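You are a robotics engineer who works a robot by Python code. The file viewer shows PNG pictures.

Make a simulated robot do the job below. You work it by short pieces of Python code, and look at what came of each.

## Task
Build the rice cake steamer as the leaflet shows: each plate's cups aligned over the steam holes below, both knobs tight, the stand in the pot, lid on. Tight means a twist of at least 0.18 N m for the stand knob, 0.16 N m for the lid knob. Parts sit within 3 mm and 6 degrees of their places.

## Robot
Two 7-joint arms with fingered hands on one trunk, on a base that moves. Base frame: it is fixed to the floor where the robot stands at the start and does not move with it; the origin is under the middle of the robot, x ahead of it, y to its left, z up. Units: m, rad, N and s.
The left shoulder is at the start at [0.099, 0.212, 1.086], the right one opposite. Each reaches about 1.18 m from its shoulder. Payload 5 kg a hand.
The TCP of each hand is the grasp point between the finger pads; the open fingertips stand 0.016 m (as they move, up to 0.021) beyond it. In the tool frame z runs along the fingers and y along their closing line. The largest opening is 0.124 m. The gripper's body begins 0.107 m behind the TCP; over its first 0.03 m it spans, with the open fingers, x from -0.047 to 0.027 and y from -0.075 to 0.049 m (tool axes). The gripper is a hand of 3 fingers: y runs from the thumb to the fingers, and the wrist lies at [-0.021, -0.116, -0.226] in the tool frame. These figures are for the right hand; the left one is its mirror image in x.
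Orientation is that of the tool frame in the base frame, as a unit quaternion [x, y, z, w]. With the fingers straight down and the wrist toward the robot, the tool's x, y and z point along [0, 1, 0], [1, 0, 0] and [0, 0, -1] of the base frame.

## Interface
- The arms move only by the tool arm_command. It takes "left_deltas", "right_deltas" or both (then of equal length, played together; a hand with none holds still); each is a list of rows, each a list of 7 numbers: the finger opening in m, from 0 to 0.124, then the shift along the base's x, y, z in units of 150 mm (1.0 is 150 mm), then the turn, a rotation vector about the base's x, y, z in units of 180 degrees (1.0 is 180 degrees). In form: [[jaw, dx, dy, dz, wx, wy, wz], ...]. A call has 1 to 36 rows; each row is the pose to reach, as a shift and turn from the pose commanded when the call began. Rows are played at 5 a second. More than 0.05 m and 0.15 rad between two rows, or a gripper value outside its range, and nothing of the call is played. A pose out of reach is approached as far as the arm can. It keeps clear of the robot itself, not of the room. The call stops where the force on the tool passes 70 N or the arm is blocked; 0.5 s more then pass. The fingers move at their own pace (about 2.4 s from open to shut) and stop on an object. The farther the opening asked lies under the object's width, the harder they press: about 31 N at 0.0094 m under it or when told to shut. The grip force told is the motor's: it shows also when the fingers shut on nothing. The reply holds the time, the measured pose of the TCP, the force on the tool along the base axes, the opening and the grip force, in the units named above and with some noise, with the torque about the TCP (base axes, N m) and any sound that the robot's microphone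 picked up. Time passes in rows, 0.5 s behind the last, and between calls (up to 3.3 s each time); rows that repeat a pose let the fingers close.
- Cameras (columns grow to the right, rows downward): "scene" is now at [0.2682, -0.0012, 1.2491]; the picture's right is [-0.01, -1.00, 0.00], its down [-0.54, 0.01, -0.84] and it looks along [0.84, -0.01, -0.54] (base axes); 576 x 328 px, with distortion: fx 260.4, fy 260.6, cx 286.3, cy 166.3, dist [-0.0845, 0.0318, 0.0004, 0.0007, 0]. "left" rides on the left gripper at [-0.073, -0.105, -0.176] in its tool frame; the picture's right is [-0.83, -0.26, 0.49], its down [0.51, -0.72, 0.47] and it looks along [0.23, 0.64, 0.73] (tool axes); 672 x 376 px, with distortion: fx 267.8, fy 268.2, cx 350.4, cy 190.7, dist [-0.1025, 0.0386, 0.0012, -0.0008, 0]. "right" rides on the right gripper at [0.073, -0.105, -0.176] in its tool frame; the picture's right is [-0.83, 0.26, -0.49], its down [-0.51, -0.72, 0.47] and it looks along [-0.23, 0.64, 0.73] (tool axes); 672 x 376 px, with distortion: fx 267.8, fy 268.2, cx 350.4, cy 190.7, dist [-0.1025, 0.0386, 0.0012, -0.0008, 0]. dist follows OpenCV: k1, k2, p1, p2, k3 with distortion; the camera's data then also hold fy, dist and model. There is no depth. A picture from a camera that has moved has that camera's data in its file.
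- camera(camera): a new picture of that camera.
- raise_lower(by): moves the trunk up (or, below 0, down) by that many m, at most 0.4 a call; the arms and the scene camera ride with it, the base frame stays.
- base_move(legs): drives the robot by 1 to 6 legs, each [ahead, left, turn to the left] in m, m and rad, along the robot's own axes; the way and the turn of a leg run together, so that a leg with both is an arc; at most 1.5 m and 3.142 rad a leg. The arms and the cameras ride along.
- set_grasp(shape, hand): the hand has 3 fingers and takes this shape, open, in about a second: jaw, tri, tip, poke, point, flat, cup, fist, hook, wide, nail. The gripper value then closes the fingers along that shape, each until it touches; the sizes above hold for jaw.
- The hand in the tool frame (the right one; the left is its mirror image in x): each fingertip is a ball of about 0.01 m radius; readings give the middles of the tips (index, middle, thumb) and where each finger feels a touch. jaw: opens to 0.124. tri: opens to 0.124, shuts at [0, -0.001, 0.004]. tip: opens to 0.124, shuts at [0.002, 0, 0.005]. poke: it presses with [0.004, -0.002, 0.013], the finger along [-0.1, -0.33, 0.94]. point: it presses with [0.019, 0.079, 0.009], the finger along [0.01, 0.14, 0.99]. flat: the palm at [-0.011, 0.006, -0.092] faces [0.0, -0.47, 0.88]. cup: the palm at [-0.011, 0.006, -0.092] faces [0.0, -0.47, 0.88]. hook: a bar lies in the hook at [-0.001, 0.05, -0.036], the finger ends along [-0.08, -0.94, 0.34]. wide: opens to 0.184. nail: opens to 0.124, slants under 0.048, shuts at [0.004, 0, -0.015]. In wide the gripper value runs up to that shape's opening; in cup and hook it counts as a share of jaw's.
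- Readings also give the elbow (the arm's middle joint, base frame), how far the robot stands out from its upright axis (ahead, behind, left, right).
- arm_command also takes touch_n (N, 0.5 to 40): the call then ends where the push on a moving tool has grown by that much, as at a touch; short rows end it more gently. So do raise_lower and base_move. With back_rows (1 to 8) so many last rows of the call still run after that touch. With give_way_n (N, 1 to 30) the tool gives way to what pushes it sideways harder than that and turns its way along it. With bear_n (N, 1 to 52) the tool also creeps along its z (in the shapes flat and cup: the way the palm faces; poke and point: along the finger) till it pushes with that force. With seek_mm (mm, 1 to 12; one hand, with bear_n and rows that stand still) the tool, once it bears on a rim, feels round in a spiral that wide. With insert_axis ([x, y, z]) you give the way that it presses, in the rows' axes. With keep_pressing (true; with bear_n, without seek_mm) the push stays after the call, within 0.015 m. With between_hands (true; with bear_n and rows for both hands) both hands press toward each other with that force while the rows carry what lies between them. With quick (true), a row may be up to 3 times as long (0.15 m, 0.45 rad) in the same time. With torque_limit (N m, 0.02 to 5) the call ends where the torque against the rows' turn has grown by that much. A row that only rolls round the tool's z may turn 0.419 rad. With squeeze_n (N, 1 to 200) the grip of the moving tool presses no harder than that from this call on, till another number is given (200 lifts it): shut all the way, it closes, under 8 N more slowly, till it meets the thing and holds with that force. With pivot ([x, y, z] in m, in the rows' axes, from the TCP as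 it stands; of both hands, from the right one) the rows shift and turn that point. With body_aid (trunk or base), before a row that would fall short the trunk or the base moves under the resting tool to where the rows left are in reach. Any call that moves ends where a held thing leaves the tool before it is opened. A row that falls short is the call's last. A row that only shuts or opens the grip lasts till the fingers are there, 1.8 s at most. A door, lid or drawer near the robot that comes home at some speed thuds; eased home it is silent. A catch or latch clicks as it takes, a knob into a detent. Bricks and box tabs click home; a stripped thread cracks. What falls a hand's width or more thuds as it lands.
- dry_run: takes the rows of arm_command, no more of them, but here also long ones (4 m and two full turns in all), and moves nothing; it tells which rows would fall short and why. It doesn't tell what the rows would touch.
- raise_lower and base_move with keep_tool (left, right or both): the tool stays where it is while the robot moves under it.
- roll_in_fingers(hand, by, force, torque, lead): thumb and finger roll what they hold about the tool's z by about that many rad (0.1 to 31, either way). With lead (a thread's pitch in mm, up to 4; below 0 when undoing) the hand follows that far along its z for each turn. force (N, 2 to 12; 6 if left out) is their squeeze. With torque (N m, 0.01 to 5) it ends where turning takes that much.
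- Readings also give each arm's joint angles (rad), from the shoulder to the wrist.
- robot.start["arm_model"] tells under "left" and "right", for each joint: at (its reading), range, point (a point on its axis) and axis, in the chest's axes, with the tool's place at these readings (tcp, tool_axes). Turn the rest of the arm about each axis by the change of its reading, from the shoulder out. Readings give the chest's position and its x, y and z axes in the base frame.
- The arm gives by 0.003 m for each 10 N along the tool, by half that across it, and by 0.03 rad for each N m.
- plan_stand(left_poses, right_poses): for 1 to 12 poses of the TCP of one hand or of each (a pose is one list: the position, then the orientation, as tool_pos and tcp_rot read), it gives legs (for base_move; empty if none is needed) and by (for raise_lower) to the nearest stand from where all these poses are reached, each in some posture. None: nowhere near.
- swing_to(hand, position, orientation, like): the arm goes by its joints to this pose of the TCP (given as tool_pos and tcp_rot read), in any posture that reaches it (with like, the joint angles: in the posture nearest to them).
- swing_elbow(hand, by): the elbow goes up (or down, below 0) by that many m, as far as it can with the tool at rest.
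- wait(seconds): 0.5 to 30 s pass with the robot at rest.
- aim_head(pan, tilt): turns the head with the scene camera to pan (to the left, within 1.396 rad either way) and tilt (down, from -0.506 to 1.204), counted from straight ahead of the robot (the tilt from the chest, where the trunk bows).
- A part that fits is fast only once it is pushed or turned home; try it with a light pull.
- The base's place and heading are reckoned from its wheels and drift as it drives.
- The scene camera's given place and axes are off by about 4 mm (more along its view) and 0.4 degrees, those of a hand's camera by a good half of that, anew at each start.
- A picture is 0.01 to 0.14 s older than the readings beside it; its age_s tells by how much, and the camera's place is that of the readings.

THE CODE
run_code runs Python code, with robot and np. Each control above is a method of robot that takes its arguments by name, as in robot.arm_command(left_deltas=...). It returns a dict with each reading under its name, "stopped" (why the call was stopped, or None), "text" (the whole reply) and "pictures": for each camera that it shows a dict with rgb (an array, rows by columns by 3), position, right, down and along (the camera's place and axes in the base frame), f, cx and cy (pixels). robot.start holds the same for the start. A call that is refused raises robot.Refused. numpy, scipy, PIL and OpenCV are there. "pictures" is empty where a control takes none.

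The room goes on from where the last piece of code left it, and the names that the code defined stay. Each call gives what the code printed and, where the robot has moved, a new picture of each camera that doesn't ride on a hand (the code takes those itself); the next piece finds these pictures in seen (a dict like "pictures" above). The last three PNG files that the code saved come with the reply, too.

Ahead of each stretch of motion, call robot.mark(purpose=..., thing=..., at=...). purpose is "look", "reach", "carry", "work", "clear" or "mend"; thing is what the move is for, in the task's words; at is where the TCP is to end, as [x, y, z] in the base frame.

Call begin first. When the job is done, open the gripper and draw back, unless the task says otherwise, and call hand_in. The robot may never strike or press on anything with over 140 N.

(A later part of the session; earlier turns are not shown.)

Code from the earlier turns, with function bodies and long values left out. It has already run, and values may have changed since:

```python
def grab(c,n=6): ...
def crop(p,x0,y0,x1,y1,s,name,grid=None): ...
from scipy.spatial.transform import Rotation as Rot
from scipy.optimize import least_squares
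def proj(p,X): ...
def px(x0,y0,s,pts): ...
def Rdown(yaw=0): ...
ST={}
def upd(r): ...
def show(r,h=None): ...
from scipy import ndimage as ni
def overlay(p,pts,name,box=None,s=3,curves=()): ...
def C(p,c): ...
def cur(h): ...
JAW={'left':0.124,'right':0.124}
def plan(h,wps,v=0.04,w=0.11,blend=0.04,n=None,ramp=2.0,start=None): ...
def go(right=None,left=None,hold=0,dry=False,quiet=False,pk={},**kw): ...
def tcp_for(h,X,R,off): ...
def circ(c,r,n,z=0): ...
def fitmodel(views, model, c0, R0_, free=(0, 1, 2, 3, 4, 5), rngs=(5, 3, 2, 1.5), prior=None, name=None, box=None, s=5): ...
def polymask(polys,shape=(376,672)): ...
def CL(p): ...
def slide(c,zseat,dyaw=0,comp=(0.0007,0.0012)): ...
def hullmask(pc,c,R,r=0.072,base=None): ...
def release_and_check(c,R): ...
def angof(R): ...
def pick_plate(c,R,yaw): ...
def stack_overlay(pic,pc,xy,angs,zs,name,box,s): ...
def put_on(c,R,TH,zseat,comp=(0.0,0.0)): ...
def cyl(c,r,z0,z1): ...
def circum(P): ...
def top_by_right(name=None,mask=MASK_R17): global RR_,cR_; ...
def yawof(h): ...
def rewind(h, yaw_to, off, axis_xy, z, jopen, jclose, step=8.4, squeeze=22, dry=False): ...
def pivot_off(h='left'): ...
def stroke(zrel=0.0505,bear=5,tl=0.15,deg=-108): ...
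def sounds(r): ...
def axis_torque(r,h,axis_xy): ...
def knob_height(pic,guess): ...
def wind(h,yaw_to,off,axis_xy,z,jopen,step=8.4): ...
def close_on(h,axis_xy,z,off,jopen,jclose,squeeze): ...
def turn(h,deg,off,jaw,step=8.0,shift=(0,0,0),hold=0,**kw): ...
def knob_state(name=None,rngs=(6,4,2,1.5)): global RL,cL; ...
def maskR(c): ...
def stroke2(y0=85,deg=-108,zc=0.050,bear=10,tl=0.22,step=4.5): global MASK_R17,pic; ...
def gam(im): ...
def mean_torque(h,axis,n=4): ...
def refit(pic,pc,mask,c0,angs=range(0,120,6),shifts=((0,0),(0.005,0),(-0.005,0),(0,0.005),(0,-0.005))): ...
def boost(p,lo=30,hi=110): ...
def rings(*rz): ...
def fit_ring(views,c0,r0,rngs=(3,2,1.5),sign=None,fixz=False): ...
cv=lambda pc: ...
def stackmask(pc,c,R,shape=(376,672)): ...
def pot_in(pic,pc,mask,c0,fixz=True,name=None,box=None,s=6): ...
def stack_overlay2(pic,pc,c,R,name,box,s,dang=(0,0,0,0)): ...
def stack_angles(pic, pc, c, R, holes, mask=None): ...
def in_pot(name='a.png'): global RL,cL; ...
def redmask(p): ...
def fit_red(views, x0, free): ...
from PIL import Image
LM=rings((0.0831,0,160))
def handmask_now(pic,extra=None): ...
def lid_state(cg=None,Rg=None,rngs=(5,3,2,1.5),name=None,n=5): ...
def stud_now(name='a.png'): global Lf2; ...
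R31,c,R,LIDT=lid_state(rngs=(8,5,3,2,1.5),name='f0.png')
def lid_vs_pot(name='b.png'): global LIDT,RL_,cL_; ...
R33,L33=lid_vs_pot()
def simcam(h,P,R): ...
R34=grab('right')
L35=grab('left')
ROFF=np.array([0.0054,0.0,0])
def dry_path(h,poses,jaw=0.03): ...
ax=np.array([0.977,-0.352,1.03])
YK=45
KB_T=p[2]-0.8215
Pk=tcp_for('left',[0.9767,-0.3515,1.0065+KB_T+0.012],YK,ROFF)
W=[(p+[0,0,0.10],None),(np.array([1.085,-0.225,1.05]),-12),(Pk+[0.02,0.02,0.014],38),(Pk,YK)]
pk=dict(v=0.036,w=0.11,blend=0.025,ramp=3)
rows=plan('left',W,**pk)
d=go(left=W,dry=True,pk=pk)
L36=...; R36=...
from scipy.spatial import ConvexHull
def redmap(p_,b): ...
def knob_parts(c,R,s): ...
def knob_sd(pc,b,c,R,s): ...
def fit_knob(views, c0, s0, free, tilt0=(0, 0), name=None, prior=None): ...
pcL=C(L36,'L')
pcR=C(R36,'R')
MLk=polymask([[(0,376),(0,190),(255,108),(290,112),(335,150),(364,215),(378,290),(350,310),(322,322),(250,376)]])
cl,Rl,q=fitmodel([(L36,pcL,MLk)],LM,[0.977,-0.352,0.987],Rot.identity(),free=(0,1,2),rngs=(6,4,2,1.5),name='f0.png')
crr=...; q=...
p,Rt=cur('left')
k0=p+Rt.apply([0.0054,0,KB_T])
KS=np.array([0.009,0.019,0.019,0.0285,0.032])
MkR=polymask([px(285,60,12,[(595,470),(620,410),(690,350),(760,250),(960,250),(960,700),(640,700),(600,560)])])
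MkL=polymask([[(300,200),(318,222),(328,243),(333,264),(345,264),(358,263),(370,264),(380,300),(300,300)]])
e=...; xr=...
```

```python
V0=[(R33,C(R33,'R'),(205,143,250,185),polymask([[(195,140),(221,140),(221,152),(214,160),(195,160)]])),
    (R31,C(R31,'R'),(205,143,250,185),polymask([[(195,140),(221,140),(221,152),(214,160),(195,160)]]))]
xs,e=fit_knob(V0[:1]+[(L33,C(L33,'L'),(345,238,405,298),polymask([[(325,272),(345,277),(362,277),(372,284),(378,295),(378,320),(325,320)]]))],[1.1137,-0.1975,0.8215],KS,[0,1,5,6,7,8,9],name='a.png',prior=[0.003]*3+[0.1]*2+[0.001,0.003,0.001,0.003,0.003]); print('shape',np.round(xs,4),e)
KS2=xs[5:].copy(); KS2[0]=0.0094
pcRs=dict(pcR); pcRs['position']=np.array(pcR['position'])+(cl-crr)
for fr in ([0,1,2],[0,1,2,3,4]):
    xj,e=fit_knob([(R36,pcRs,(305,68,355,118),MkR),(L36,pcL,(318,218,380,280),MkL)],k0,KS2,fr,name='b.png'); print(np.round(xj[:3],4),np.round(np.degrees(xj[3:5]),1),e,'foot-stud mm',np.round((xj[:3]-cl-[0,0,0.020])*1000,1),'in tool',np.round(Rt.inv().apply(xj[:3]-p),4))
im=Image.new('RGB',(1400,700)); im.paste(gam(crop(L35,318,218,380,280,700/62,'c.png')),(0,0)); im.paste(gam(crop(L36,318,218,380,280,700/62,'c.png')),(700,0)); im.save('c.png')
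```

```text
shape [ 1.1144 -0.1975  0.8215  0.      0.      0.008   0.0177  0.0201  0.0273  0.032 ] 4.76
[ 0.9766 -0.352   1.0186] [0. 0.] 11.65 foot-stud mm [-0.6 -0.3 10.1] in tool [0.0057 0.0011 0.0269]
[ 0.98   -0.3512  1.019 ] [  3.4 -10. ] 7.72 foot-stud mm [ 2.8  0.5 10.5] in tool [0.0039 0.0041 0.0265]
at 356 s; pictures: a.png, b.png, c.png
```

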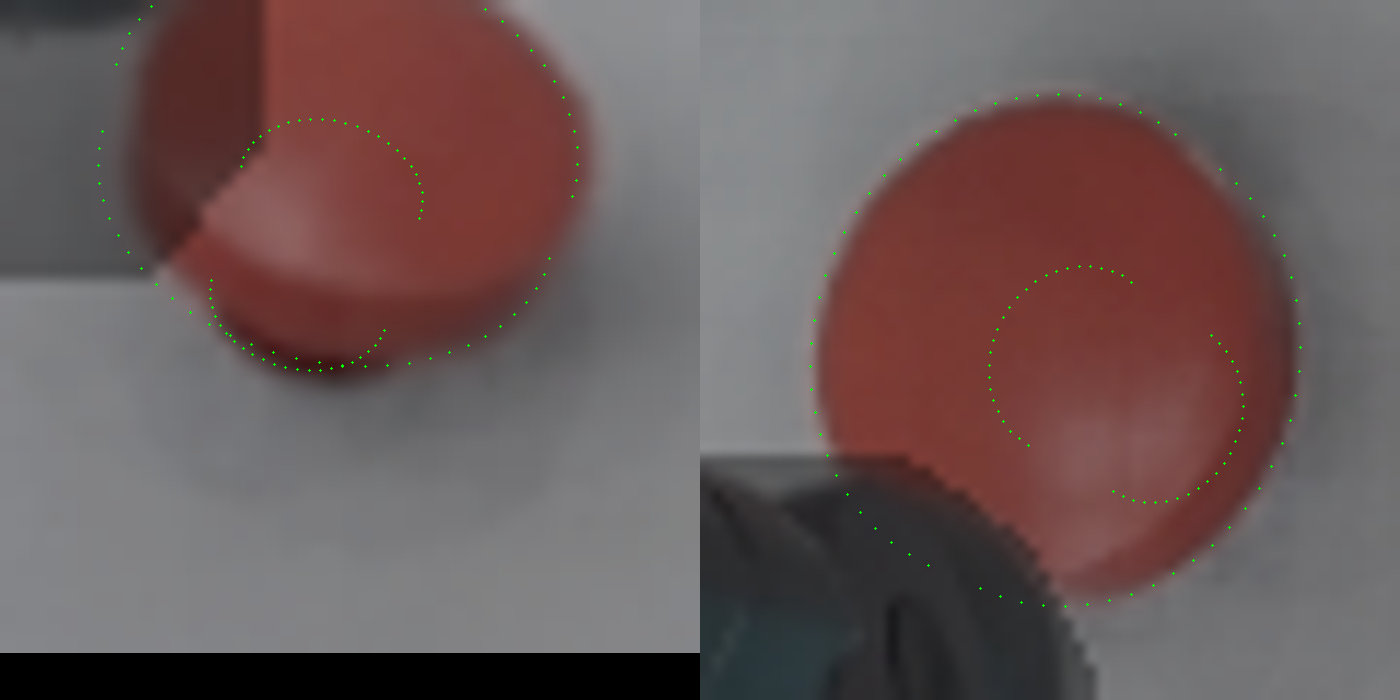

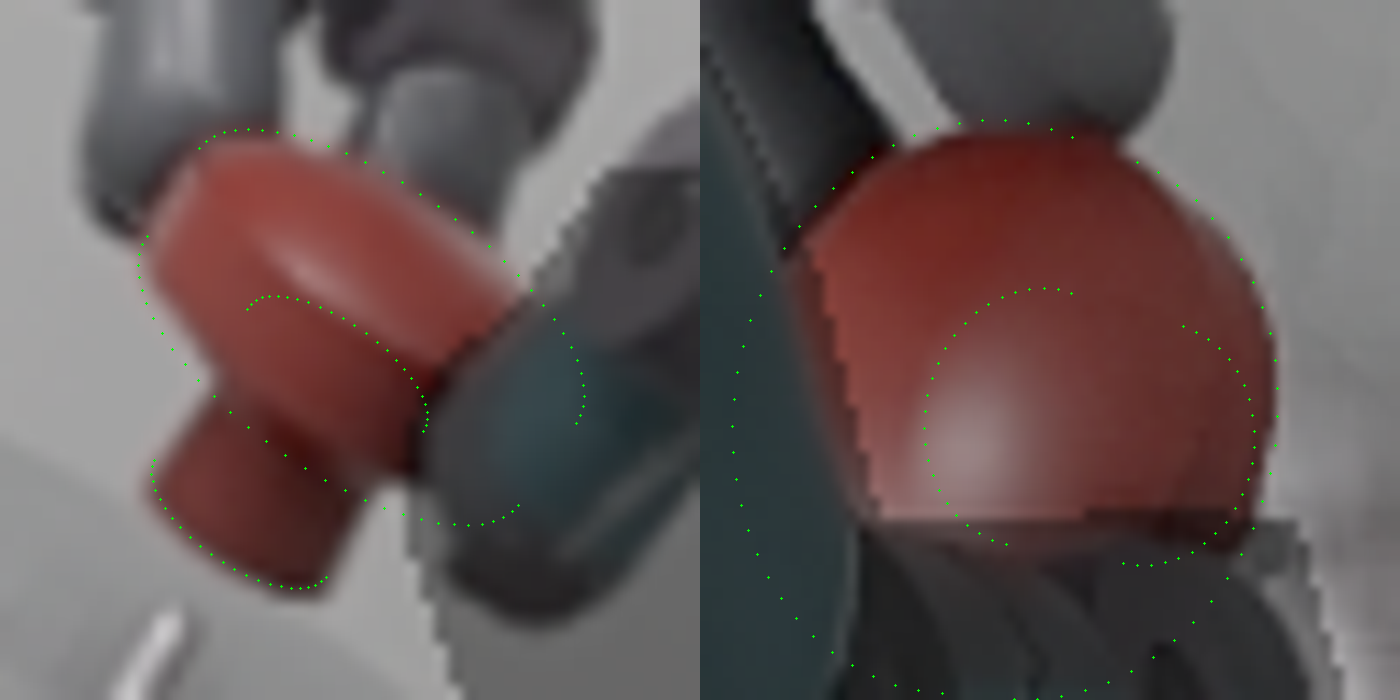

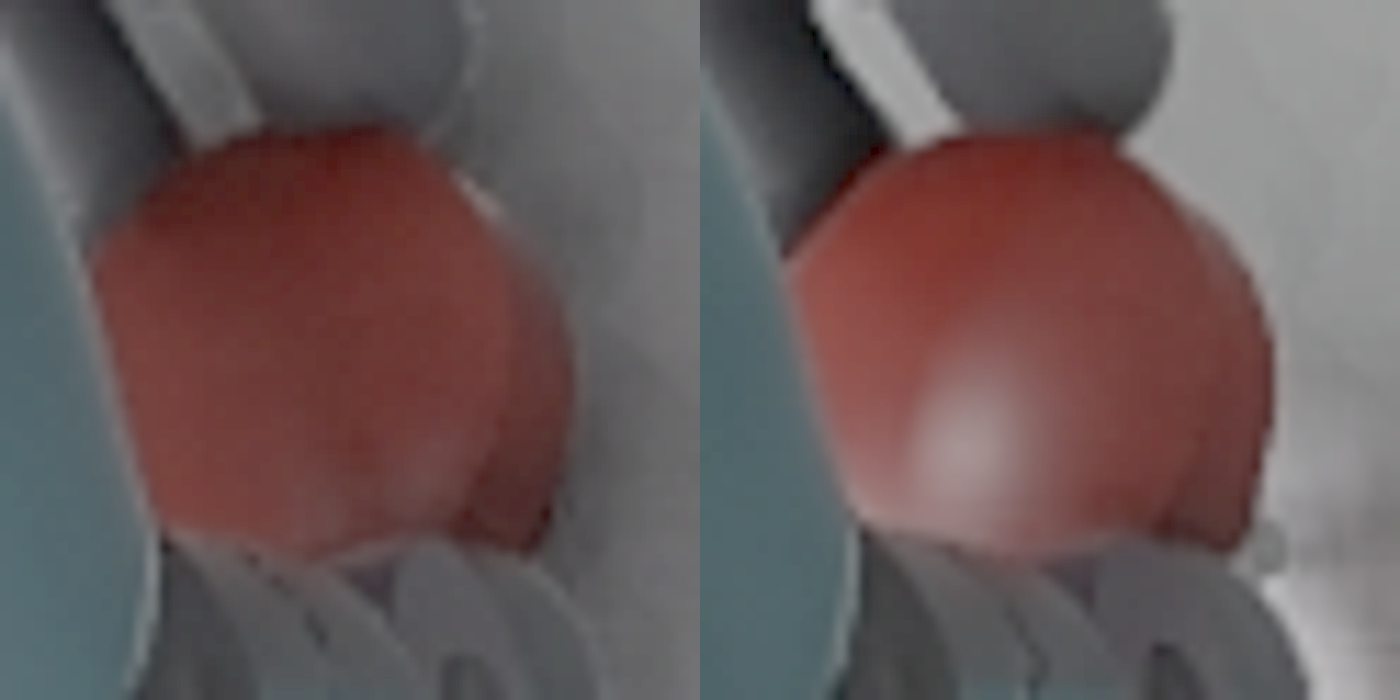

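```python
p,Rt=cur('left'); d=np.array([0.0007,0.0012]); wv=(Rdown(yawof('left'))*Rt.inv()).as_rotvec()/np.pi
zs=[0.003,0.006,0.008,0.010,0.012,0.014,0.016,0.018,0.020,0.022]
rows=[[0.0245,*(min(1,(i+1)/2)*d/0.15),-z/0.15,*(min(1,(i+1)/2)*wv)] for i,z in enumerate(zs)]
r=upd(robot.arm_command(left_deltas=[list(map(float,x)) for x in rows],touch_n=3.0)); show(r,'left')
def lidL(name=None):
    global cl
    pic=grab('left',4); pc=C(pic,'L'); p,Rt=cur('left')
    cl,Rl,q=fitmodel([(pic,pc,MLk)],LM,cl,Rot.identity(),free=(0,1,2),rngs=(6,4,2,1.5),name=name)
    print('  lid',np.round(cl,4),q,'axis in tool',np.round(Rt.inv().apply(cl+[0,0,p[2]-cl[2]-0.005]-p)[:2]*1000,1),'TCP over rim',round((p[2]-cl[2])*1000,1),'yaw',round(yawof('left'),1)); return pic
L37=lidL(); R37=grab('right',10)
gam(overlay(R37,list(proj(pcR,[crr+[0,0,z] for z in (0.0093,0.020)])),'b.png',(285,70,365,150),12)).save('b.png')
```

```text
t 358.9 stopped stopped in row 10 (left hand): the force on the tool changed by as much as was asked; the commanded pose now lies on the row's line, as far along as the tool got
left [0.9808, -0.3547, 1.0302] rpy [ 0.2  0.1 44.6] F [0.0, 0.3, 1.4] T [0.03, -0.04, 0.05] w 0.0306 g 15.7 
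   q [2.288, -0.33, -1.693, 0.784, -1.948, 1.754, -1.307] el [0.6604, -0.0418, 1.2525] tips [[-0.009, 0.0232, 0.0056], [0.0161, 0.0248, 0.005], [0.0007, -0.0273, 0.0044]]
  >> left_touch: [[-0.005, 0.0176, 0.0051], [0.0118, 0.0181, 0.0047], [0.0016, -0.0186, 0.0035]]
  >> left joints allow a turn about the tool's z of: [1.745, -0.175]
  >> stopped in row 10 (left hand): the force on the tool changed by as much as was asked; the commanded pose now lies on the row's line, as far along as the tool got
  lid [ 0.9767 -0.3493  0.9858] (np.int64(89), 0.12) axis in tool [6.7 0.9] TCP over rim 44.4 yaw 44.6
at 359 s; pictures: scene, b.png
```

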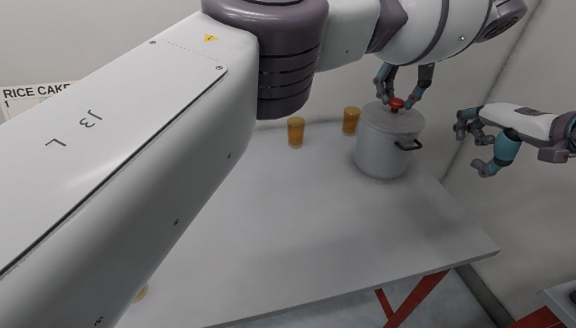

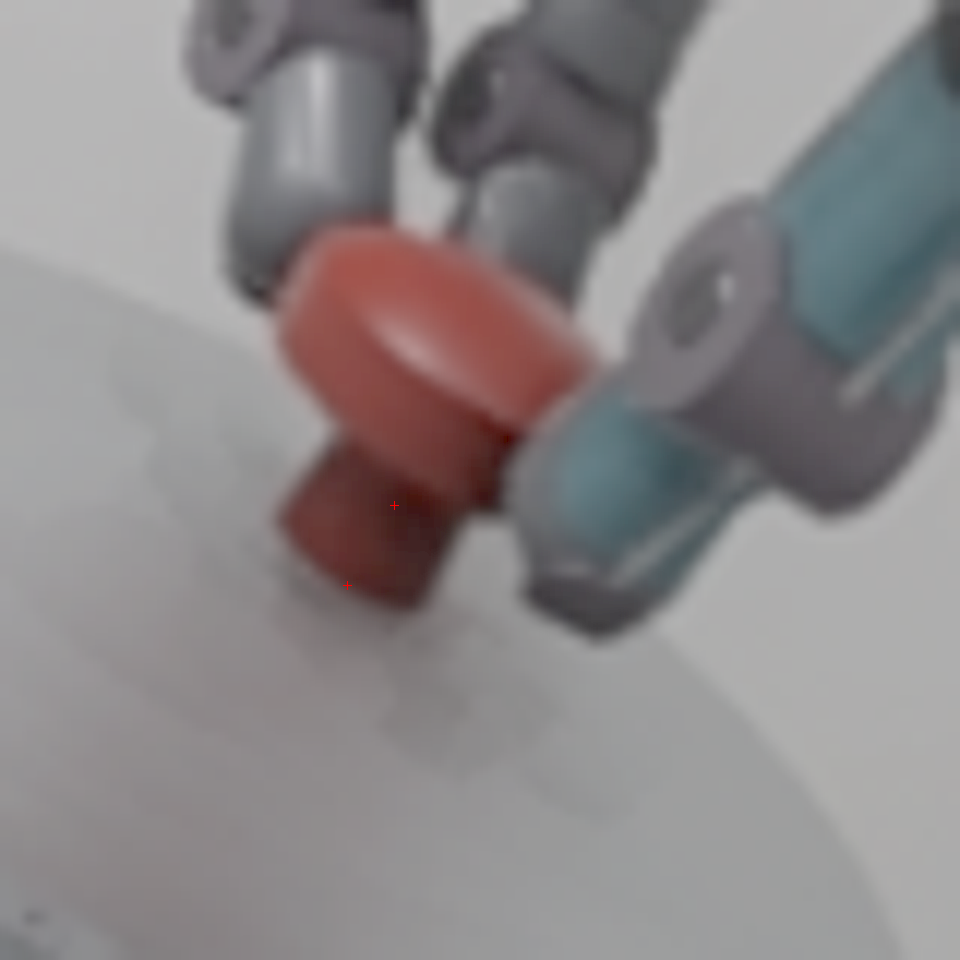

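```python
robot.mark(purpose='work',thing='lid knob (red)',at=[0.977,-0.351,1.025])
r=turn('left',-96,[0.0063,0.0007,0.02],0.0245,bear_n=4,torque_limit=0.15); show(r,'left'); print(sounds(r),axis_torque(r,'left',cl))
L38=lidL(); R38=grab('right',10)
Image.fromarray(R38['rgb']).resize((1344,752),Image.LANCZOS).save('r.png')
gam(overlay(R38,list(proj(pcR,[crr+[0,0,z] for z in (0.0093,0.020)])),'b.png',(285,70,365,150),12)).save('b.png')
```

```text
t 361.8 stopped None
left [0.9719, -0.3523, 1.0281] rpy [  0.1  -0.3 -51.5] F [1.7, -2.2, 5.2] T [-0.02, 0.0, 0.03] w 0.0305 g 20.2 
   q [2.19, 0.054, -1.52, 1.189, -1.702, 1.021, -2.85] el [0.6994, 0.1369, 1.2145] tips [[-0.009, 0.0232, 0.0056], [0.0161, 0.0248, 0.005], [-0.0003, -0.0255, 0.0026]]
  >> left_touch: [[-0.006, 0.018, 0.0047], [0.0127, 0.0188, 0.0052], [0.0014, -0.0185, 0.0033]]
  >> left joints allow a turn about the tool's z of: [0.0, -1.92]
[] 0.045686789754474856
  lid [ 0.976  -0.3503  0.9872] (np.int64(66), 0.06) axis in tool [4.4 1. ] TCP over rim 40.9 yaw -51.5
at 362 s; pictures: scene, r.png, b.png
```

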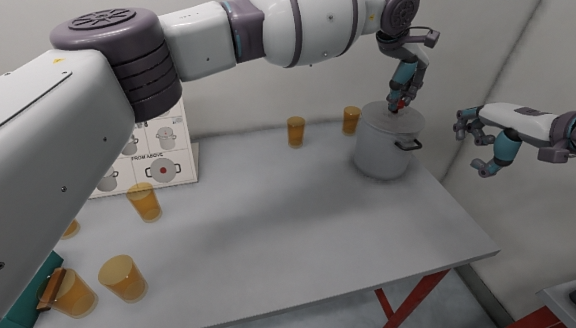

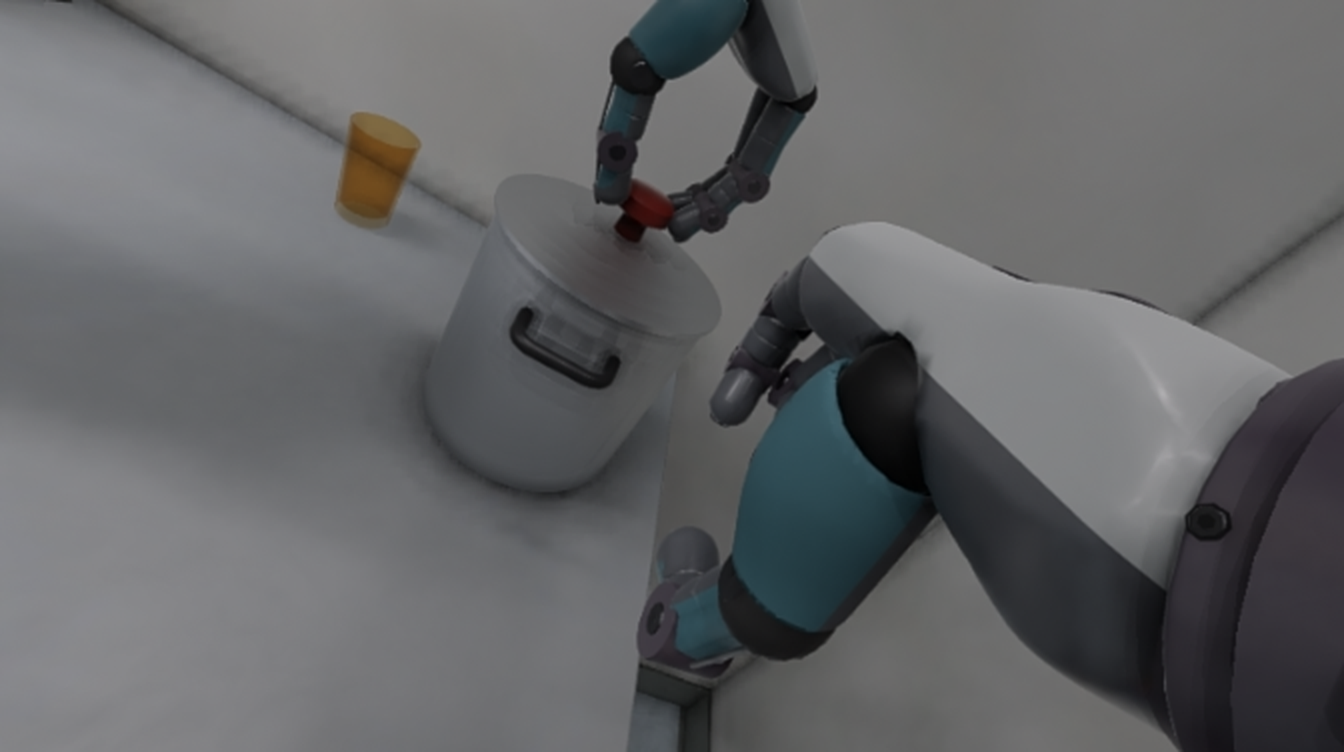

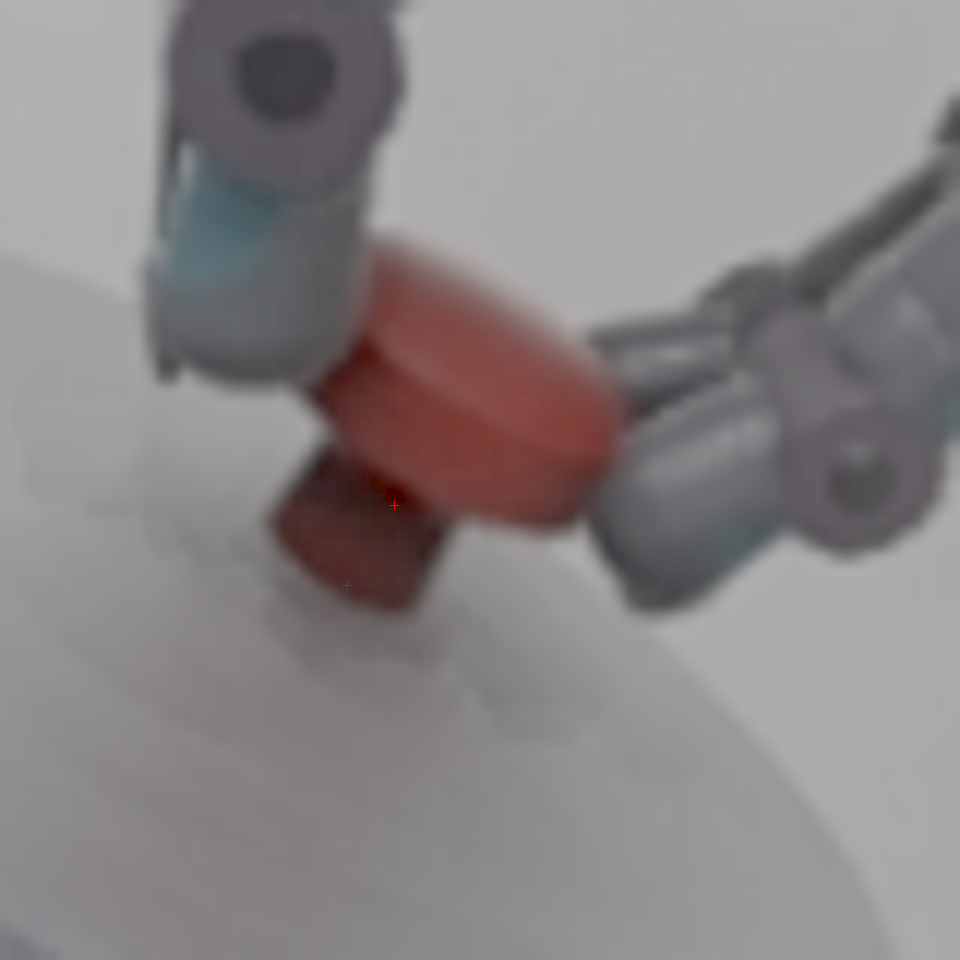

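```python
def unwrap_rv(Rs):
    out=[];prev=np.zeros(3)
    for R in Rs:
        v=R.as_rotvec(); a=np.linalg.norm(v)
        if a>1e-6:
            c=[v*(1+2*np.pi*k/a) for k in (-1,0,1)]; v=min(c,key=lambda x:np.linalg.norm(x-prev))
        out.append(v); prev=v
    return out
def dry_path(h,poses,jaw=0.03):
    p,Rt=cur(h); V=unwrap_rv([R*Rt.inv() for P,R in poses])
    return robot.dry_run(**{h+'_deltas':[[jaw,*map(float,(P-p)/0.15),*map(float,v/np.pi)] for (P,R),v in zip(poses,V)]})['text']
ax=np.array([0.977,-0.351,1.027])
ys=[20]+list(range(0,-331,-15))
print(list(enumerate(ys,1))); print(dry_path('right',[(tcp_for('right',ax,y,[-0.005,0,0]),Rdown(y)) for y in ys]))
# own IK, to see where the arm's parts go during such a stroke
AM=robot.start['arm_model']
def fk(h,q):
    m=AM[h]; R=Rot.identity(); t=np.zeros(3); pts=[]
    for a0,P,A,qi in zip(m['at'],m['point'],m['axis'],q):
        Pw=R.apply(P)+t; Aw=R.apply(A); pts.append(Pw); Rj=Rot.from_rotvec(np.array(Aw)/np.linalg.norm(Aw)*(qi-a0)); R=Rj*R; t=Rj.apply(t-Pw)+Pw
    Cc=np.array(ST['chest position']); Ca=Rot.from_matrix(np.array(ST['chest axes']).T)
    return Cc+Ca.apply(R.apply(m['tcp'])+t),Ca*R*Rot.from_matrix(np.array(m['tool_axes']).T),Cc+Ca.apply(np.array(pts))
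for h in ('left','right'): print(h,np.round(fk(h,ST[h+'_joint angles'])[0],3),ST[h+'_tool_pos'])
q=np.array([1.761,0.932,-1.023,1.765,-2.199,1.321,-2.41]); lo,hi=np.array(AM['right']['range']).T
for y in list(range(0,-331,-15)):
    P=tcp_for('right',ax,y,[-0.005,0,0]); q0=q.copy()
    def res(q): a,R,_=fk('right',q); return np.r_[(a-P)*10,(R*Rdown(y).inv()).as_rotvec()*3,0.02*(q-q0)]
    rr=least_squares(res,np.clip(q,lo+1e-3,hi-1e-3),bounds=(lo,hi)); q=rr.x; a,R,pts=fk('right',q)
    print(y,np.round(q,2),'dq',round(np.abs(q-q0).max(),2),'err',round(np.linalg.norm(rr.fun[:6]),3),'elbow',np.round(pts[3],2),'wrist',np.round(pts[5],2))
```

```text
[(1, 20), (2, 0), (3, -15), (4, -30), (5, -45), (6, -60), (7, -75), (8, -90), (9, -105), (10, -120), (11, -135), (12, -150), (13, -165), (14, -180), (15, -195), (16, -210), (17, -225), (18, -240), (19, -255), (20, -270), (21, -285), (22, -300), (23, -315), (24, -330)]
right hand would fall short: row 3, 4, 5, 6, 7, 8, 9, 10, 11, 12, 13, 14, 15, 16, 17, 18, 19, 20, 21, 22, 23, 24 (row 3: the arm would meet the other arm; short by 0.001 m and 0.175 rad; another posture of the arm reaches the last pose; with body_aid the robot looks for a place from which the rows are in reach)
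right fingertips at the last pose, as now bent (base frame): [[1.003, -0.327, 1.04], [0.977, -0.361, 1.084], [0.943, -0.362, 1.041]]
left [ 0.972 -0.352  1.028] [0.9719, -0.3523, 1.0281]
right [ 0.812 -0.459  0.992] [0.8117, -0.4594, 0.9917]
0 [ 1.83  0.89 -1.02  1.73 -2.13  1.43 -2.43] dq 0.11 err 0.0 elbow [ 0.53 -0.63  1.11] wrist [ 0.86 -0.37  1.25]
-15 [ 1.85  0.85 -1.04  1.74 -2.26  1.57 -2.17] dq 0.26 err 0.0 elbow [ 0.55 -0.61  1.11] wrist [ 0.86 -0.34  1.25]
-30 [ 1.86  0.8  -1.06  1.72 -2.34  1.73 -1.94] dq 0.23 err 0.0 elbow [ 0.57 -0.6   1.11] wrist [ 0.87 -0.31  1.25]
-45 [ 1.88  0.74 -1.07  1.68 -2.4   1.89 -1.73] dq 0.21 err 0.0 elbow [ 0.58 -0.57  1.11] wrist [ 0.88 -0.28  1.25]
-60 [ 1.95  0.7  -1.17  1.61 -2.37  2.01 -1.49] dq 0.24 err 0.0 elbow [ 0.6  -0.56  1.13] wrist [ 0.9  -0.26  1.25]
-75 [ 2.16  0.68 -1.48  1.52 -2.13  2.01 -1.16] dq 0.33 err 0.0 elbow [ 0.61 -0.55  1.2 ] wrist [ 0.93 -0.24  1.25]
-90 [ 2.3   0.62 -1.7   1.42 -1.91  2.01 -0.9 ] dq 0.26 err 0.0 elbow [ 0.62 -0.52  1.25] wrist [ 0.96 -0.24  1.25]
-105 [ 2.38  0.55 -1.87  1.3  -1.7   2.01 -0.68] dq 0.22 err 0.0 elbow [ 0.63 -0.49  1.28] wrist [ 0.99 -0.23  1.25]
-120 [ 2.44  0.48 -2.01  1.18 -1.48  2.01 -0.49] dq 0.21 err 0.0 elbow [ 0.64 -0.46  1.3 ] wrist [ 1.02 -0.24  1.25]
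-135 [ 2.47  0.41 -2.13  1.06 -1.27  2.01 -0.31] dq 0.21 err 0.0 elbow [ 0.65 -0.44  1.32] wrist [ 1.05 -0.26  1.25]
-150 [ 2.48  0.36 -2.25  0.94 -1.05  2.01 -0.14] dq 0.22 err 0.0 elbow [ 0.65 -0.42  1.32] wrist [ 1.07 -0.28  1.25]
-165 [ 2.48  0.33 -2.35  0.85 -0.84  2.01  0.03] dq 0.21 err 0.0 elbow [ 0.66 -0.4   1.32] wrist [ 1.08 -0.31  1.25]
-180 [ 2.47  0.33 -2.38  0.78 -0.69  2.01  0.25] dq 0.21 err 0.0 elbow [ 0.66 -0.41  1.31] wrist [ 1.09 -0.33  1.25]
-195 [ 2.46  0.36 -2.37  0.76 -0.57  1.97  0.48] dq 0.24 err 0.0 elbow [ 0.66 -0.42  1.31] wrist [ 1.09 -0.37  1.25]
-210 [ 2.47  0.41 -2.36  0.79 -0.46  1.89  0.72] dq 0.24 err 0.0 elbow [ 0.65 -0.44  1.31] wrist [ 1.09 -0.39  1.25]
-225 [ 2.5   0.47 -2.37  0.86 -0.37  1.75  0.95] dq 0.23 err 0.0 elbow [ 0.63 -0.47  1.32] wrist [ 1.07 -0.42  1.25]
-240 [ 2.54  0.53 -2.39  0.96 -0.31  1.58  1.17] dq 0.21 err 0.0 elbow [ 0.62 -0.5   1.33] wrist [ 1.05 -0.44  1.25]
-255 [ 2.6   0.59 -2.43  1.07 -0.27  1.39  1.37] dq 0.21 err 0.0 elbow [ 0.59 -0.52  1.35] wrist [ 1.02 -0.46  1.25]
-270 [ 2.67  0.64 -2.49  1.2  -0.25  1.19  1.57] dq 0.21 err 0.0 elbow [ 0.57 -0.54  1.36] wrist [ 0.99 -0.47  1.25]
-285 [ 2.75  0.66 -2.57  1.32 -0.24  0.97  1.78] dq 0.21 err 0.0 elbow [ 0.55 -0.55  1.39] wrist [ 0.96 -0.47  1.25]
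-300 [ 2.8   0.71 -2.57  1.43 -0.37  0.78  2.09] dq 0.31 err 0.0 elbow [ 0.53 -0.57  1.39] wrist [ 0.93 -0.46  1.25]
-315 [ 2.84  0.74 -2.57  1.54 -0.61  0.62  2.51] dq 0.42 err 0.0 elbow [ 0.51 -0.58  1.4 ] wrist [ 0.91 -0.44  1.25]
-330 [ 2.86  0.75 -2.57  1.61 -0.92  0.54  3.  ] dq 0.49 err 0.057 elbow [ 0.5  -0.59  1.4 ] wrist [ 0.89 -0.43  1.25]
at 362 s; pictures: scene
```

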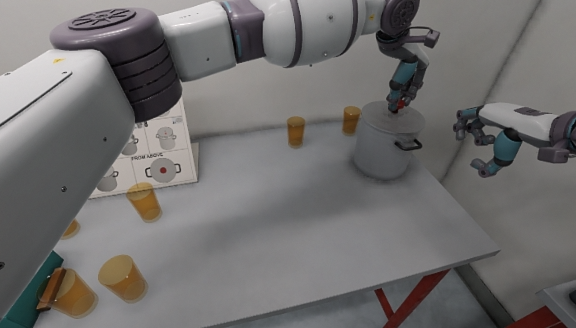

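```python
AOFF=np.array([0.0052,0.0005,0.0]); JO=0.044; JC=0.0245
def knob_gap(pic=None,name=None):
    # height of the stem's foot over the lid's dome, from the fixed right camera
    pic=pic or grab('right',8); pc=dict(C(R34,'R')); 
    c,_,q=fitmodel([(pic,pc,polymask([[(285,60),(400,60),(400,135),(352,128),(300,104),(285,100)]]))],LM,crr,Rot.identity(),free=(0,1),rngs=(3,2,1.5))
    g=pic['rgb'].astype(float).mean(2); v=np.array(pc['position'])-c; a0=np.arctan2(v[1],v[0]); zs=np.arange(0.003,0.021,0.0001); prof=0
    for da in np.radians([-35,-20,-7,7,20,35]):
        u=proj(pc,c+np.c_[np.full(len(zs),0.0092*np.cos(a0+da)),np.full(len(zs),0.0092*np.sin(a0+da)),zs]); prof=prof+ni.map_coordinates(g,[u[:,1],u[:,0]],order=3)/6
    gr=-ni.gaussian_filter1d(prof,5,order=1); j=int(np.argmax(gr)); 
    if name: gam(overlay(pic,list(proj(pc,[c+[0,0,0.0093]])),name,(285,70,365,150),12,[proj(pc,c+circ((0,0),0.0092,24,zs[j])[0])])).save(name)
    return round((zs[j]-0.0093)*1000,2),np.round(c,4)
print('gap before',knob_gap(R37),knob_gap(R38))
p,Rt=cur('left'); y0=yawof('left'); deg=48-y0; n=7; pv=Rt.apply([0.0045,0.001,0])
tilt=(Rdown(y0)*Rt.inv()).as_rotvec()
sh=np.array([0.0003,0.0005,0.0]); up=0.0036+0.0018
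rows=[[JO,0,0,0.003/0.15,0,0,0]]+[[JO,sh[0]*f/0.15,sh[1]*f/0.15,(0.003+(up-0.003)*min(1,2*f))/0.15,0,0,deg*f/180] for f in (0.08,0.22,0.39,0.56,0.73,0.88,1.0)]
try:
    r=upd(robot.arm_command(left_deltas=[list(map(float,x)) for x in rows],pivot=list(map(float,pv)))); JAW['left']=JO; show(r,'left')
except robot.Refused as e: print('refused',e)
L39=lidL(); print('gap',knob_gap(name='b.png'))
gam(crop(L39,300,190,400,290,9,'a.png')).save('a.png')
```

```text
gap before (np.float64(3.0), array([ 0.9789, -0.352 ,  0.987 ])) (np.float64(2.6), array([ 0.9771, -0.3517,  0.987 ]))
t 363.8 stopped None
left [0.9792, -0.3542, 1.0317] rpy [-0.1  0.3 48.3] F [-1.1, -0.4, 0.2] T [0.05, 0.02, 0.03] w 0.0442 g 0.0 
   q [2.279, -0.346, -1.655, 0.75, -1.976, 1.801, -1.278] el [0.6551, -0.0496, 1.2429] tips [[-0.009, 0.031, 0.0052], [0.0154, 0.0314, 0.0052], [-0.0011, -0.0329, 0.0038]]
  >> left joints allow a turn about the tool's z of: [1.745, 0.0]
  lid [ 0.9753 -0.3469  0.986 ] (np.int64(97), 0.18) axis in tool [7.8 2.9] TCP over rim 45.7 yaw 48.3
gap (np.float64(2.8), array([ 0.979 , -0.3492,  0.987 ]))
at 364 s; pictures: scene, b.png, a.png
```

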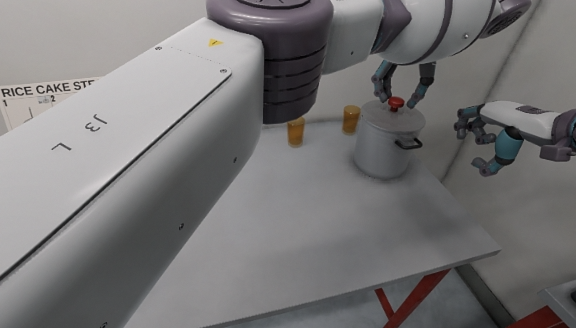

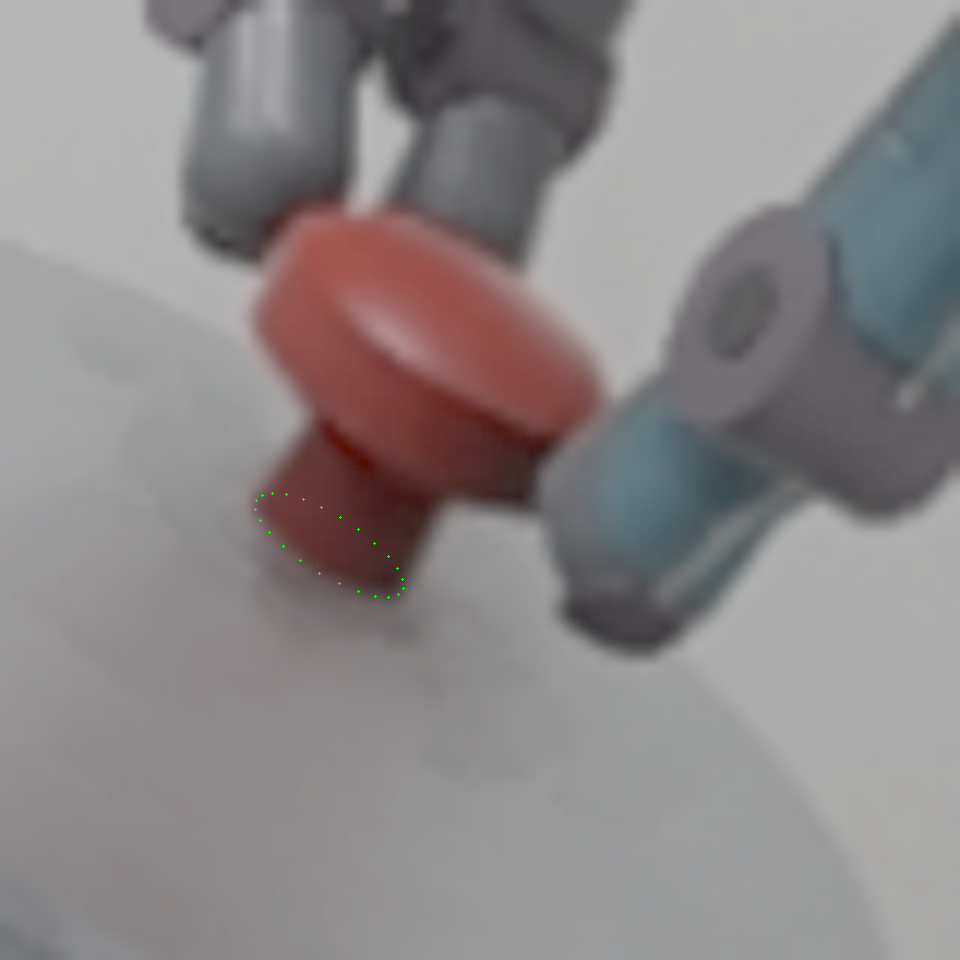

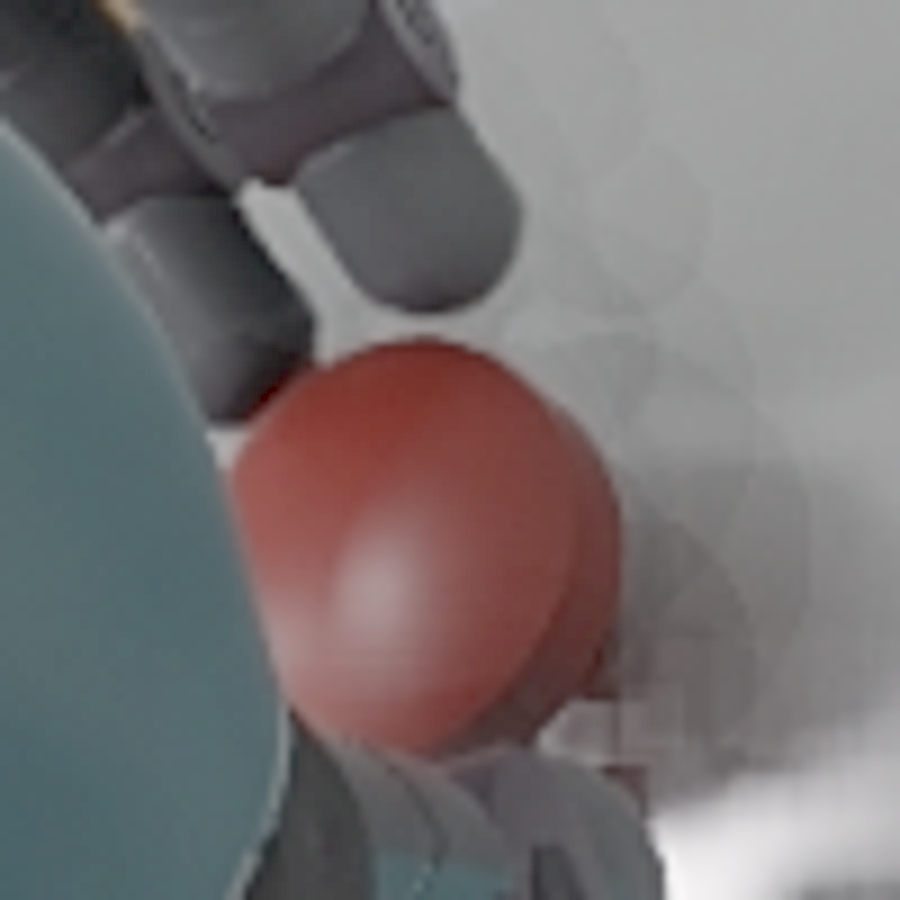

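```python
R39=grab('right',10)
def shift_of(a,b,box):
    A=a['rgb'].astype(float).mean(2); B=b['rgb'].astype(float).mean(2); A=ni.gaussian_filter(A,0.7); B=ni.gaussian_filter(B,0.7)
    yy,xx=np.mgrid[box[1]:box[3],box[0]:box[2]]; t=A[yy,xx]
    rr=least_squares(lambda s:(ni.map_coordinates(B,[yy+s[1],xx+s[0]],order=3)*s[2]+s[3]-t).ravel(),[0.01,0.01,1,0],diff_step=None,jac='3-point',x_scale=[1,1,0.1,10]); return np.round(rr.x[:2],2)
for nm,b in (('R37',R37),('R38',R38),('R39',R39)):
    print(nm,'glass',shift_of(R34,b,(160,50,215,118)),'handle',shift_of(R34,b,(250,148,316,200)),'pot foot',shift_of(R34,b,(205,190,310,255)))
im=Image.new('RGB',(1600,1000))
for i,pic in enumerate((R34,R39)):
    im.paste(gam(crop(pic,235,80,375,190,800/140,'c.png')),(800*i,0))
im.crop((0,0,1600,630)).save('c.png')
```

```text
R37 glass [ 0.11 -1.02] handle [ 0.06 -0.21] pot foot [-0.21 -0.43]
R38 glass [ 0.08 -0.78] handle [-0.09 -0.12] pot foot [-0.77 -0.17]
R39 glass [-0.36 -1.5 ] handle [-0.69 -0.9 ] pot foot [-0.87 -0.99]
at 364 s; pictures: c.png
```

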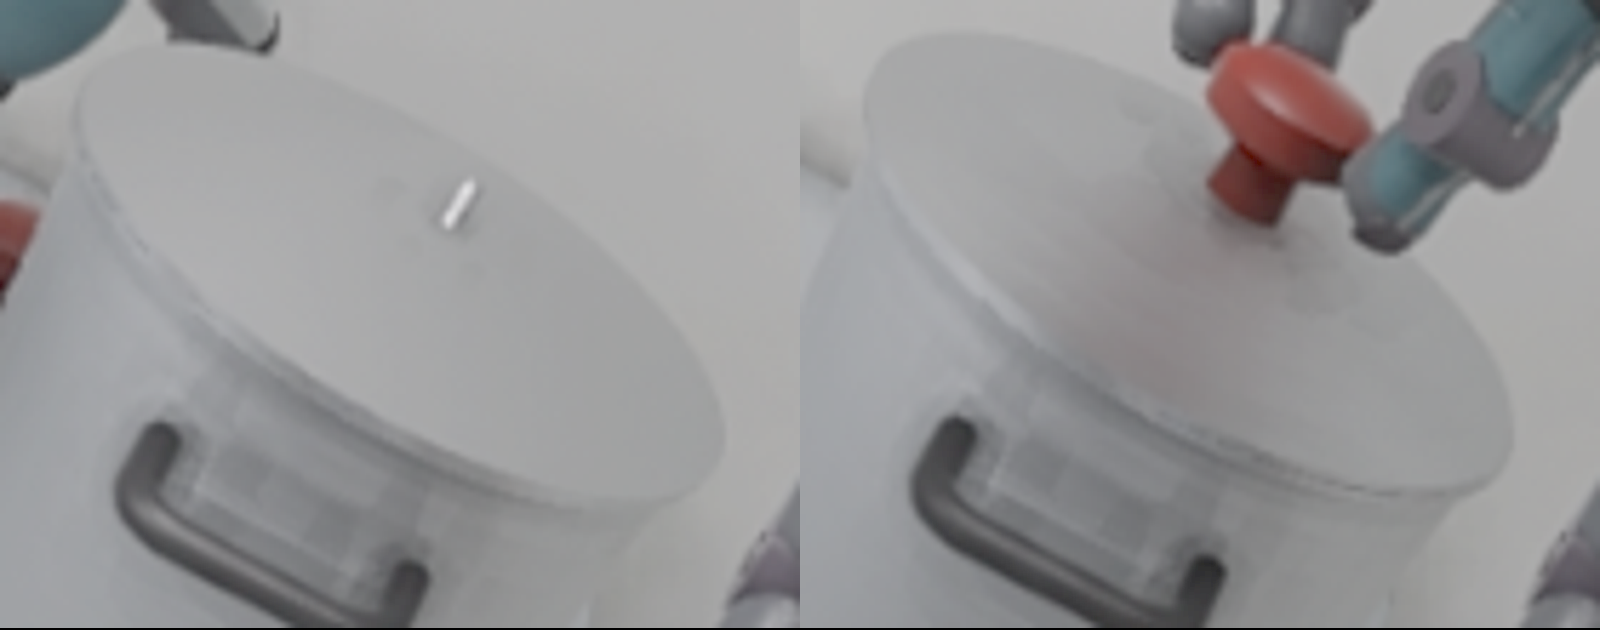

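```python
GAP=2.8; TURNED=96
def centre_err(gap):
    p,Rt=cur('left'); a=Rt.inv().apply(cl+[0,0,p[2]-cl[2]-0.005]-p); d=Rt.apply([a[0]-AOFF[0],a[1]-AOFF[1],0]); d[2]=(cl[2]+0.0412+gap/1000)-p[2]; return d
def cycle(d,deg=-99,bear=5,tl=0.12,back=(0,0,0),nturn=9):
    global TURNED
    p,Rt=cur('left'); pv=Rt.apply(AOFF+[0,0,0.005]); d=np.array(d); back=np.array(back,float)
    e=np.linspace(0,1,nturn+1)[1:]; e=0.5*e+0.5*(e*e*(3-2*e))
    rows=[[JC,*(d/0.15),0,0,0]]*2+[[JC,*(d/0.15),0,0,deg*f/180] for f in e]+[[JO,*(d/0.15),0,0,deg/180]]
    rows+=[[JO,*((d+back*f)/0.15),0,0,deg*(1-f)/180] for f in (0.08,0.22,0.39,0.56,0.73,0.89,1.0)]
    r=upd(robot.arm_command(left_deltas=[list(map(float,x)) for x in rows],pivot=list(map(float,pv)),bear_n=bear,torque_limit=tl,squeeze_n=24))
    if r['stopped'] is None: JAW['left']=JO; TURNED+=-deg
    else: JAW['left']=JC
    return r
d=np.array([0.0001,0.0032,-0.0015]); print(np.round(centre_err(GAP)*1000,1))
r=cycle(d); show(r,'left'); print(sounds(r))
L40=lidL(); print('gap',knob_gap(name='b.png'),'err',np.round(centre_err(GAP)*1000,1))
gam(crop(L40,300,190,400,290,7,'a.png')).save('a.png')
```

```text
[-0.3  3.5 -1.7]
t 368.8 stopped None
left [0.9793, -0.3528, 1.0289] rpy [-0.2  0.2 48.1] F [0.1, -0.7, 0.0] T [0.04, 0.03, 0.0] w 0.0456 g 0.0 
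   q [2.292, -0.337, -1.682, 0.766, -1.946, 1.787, -1.265] el [0.6543, -0.0426, 1.2463] tips [[-0.0084, 0.0317, 0.0054], [0.015, 0.0327, 0.0045], [-0.0011, -0.0329, 0.0038]]
  >> left joints allow a turn about the tool's z of: [1.745, 0.0]
[]
  lid [ 0.974  -0.3502  0.9866] (np.int64(99), 0.18) axis in tool [ 5.7 -1.6] TCP over rim 42.3 yaw 48.1
gap (np.float64(4.2), array([ 0.9727, -0.3517,  0.987 ])) err [-1.8 -1.2  1.7]
at 369 s; pictures: scene, b.png, a.png
```

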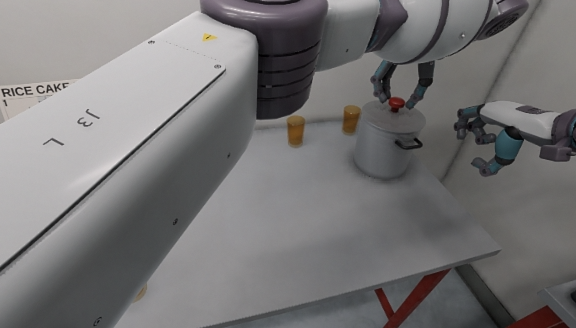

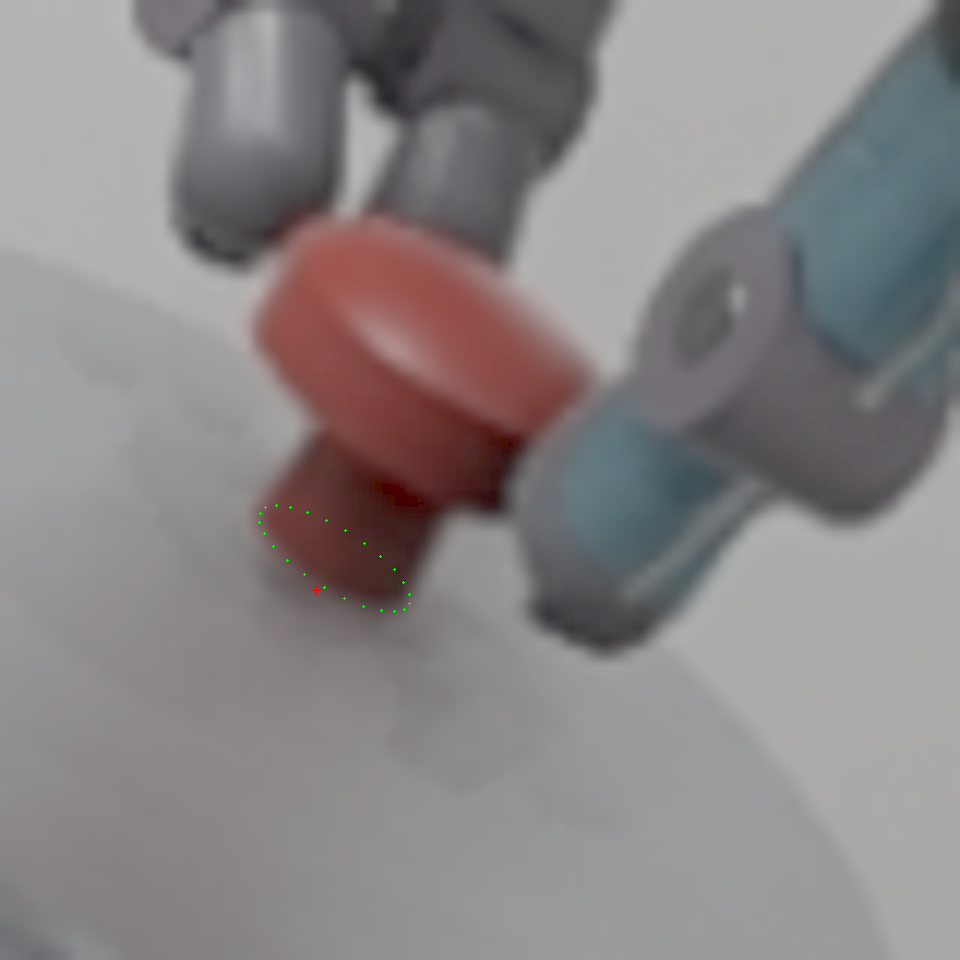

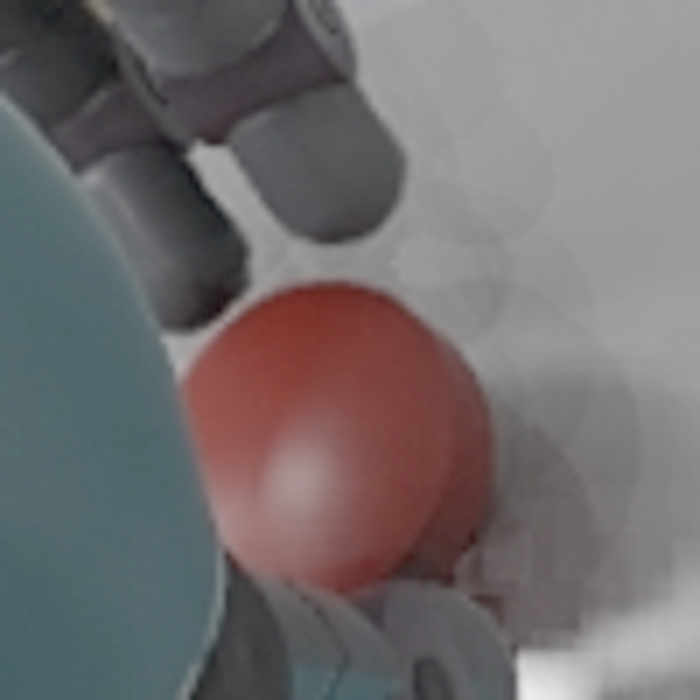

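```python
MkL2=polymask([[(300,200),(322,222),(331,246),(336,266),(345,268),(358,266),(372,262),(380,300),(300,300)]])
def knob_zL(pic,c):
    x,e=fit_knob([(pic,C(pic,'L'),(320,220,378,272),MkL2)],c+[0,0,0.012],np.array([0.009,0.0185,0.0192,0.027,0.032]),[2]); return round((x[2]-c[2]-0.0093)*1000,2)
def refit(pic,c0): return fitmodel([(pic,C(pic,'L'),MLk)],LM,c0,Rot.identity(),free=(0,1,2),rngs=(6,4,2,1.5))[0]
print([knob_zL(q,refit(q,cl)) for q in (L37,L39,L40)])
HIST=[]
def run_cycles(n,**kw):
    global GAP
    for i in range(n):
        d=centre_err(GAP)*[0.6,0.6,0.5]
        r=cycle(d,**kw); print('t',r['time'],'turned',TURNED,'d',np.round(d*1000,1),r['stopped'],sounds(r))
        if r['stopped']: show(r,'left'); return r
        GAP=max(0,GAP-0.27); pic=lidL(); z=knob_zL(pic,cl); HIST.append((TURNED,z,pic)); print('  knob height',z)
        if np.abs(centre_err(GAP)[:2]).max()>0.005: print('off centre'); return r
    return r
r=run_cycles(3)
R41=grab('right',10); print(knob_gap(R41,name='b.png'),'handle',shift_of(R34,R41,(250,148,316,200)),'glass',shift_of(R34,R41,(160,50,215,118)))
```

```text
[np.float64(3.69), np.float64(3.68), np.float64(3.8)]
t 373.9 turned 294 d [-1.1 -0.7  0.9] None []
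  lid [ 0.9752 -0.3485  0.9872] (np.int64(99), 0.21) axis in tool [ 4.1 -1.2] TCP over rim 44.4 yaw 48.3
  knob height 3.61
t 379.2 turned 393 d [-0.2 -1.2 -0.3] None []
  lid [ 0.9744 -0.3504  0.9866] (np.int64(100), 0.2) axis in tool [ 3.3 -0.6] TCP over rim 43.8 yaw 48.2
  knob height 2.78
t 384.4 turned 492 d [ 0.4 -1.3 -0.2] None []
  lid [ 0.9733 -0.3507  0.9888] (np.int64(95), 0.21) axis in tool [6.  0.5] TCP over rim 39.9 yaw 48.2
  knob height 1.62
(np.float64(2.7), array([ 0.9732, -0.3521,  0.987 ])) handle [-0.58 -0.69] glass [-0.25 -1.39]
at 384 s; pictures: scene, b.png
```

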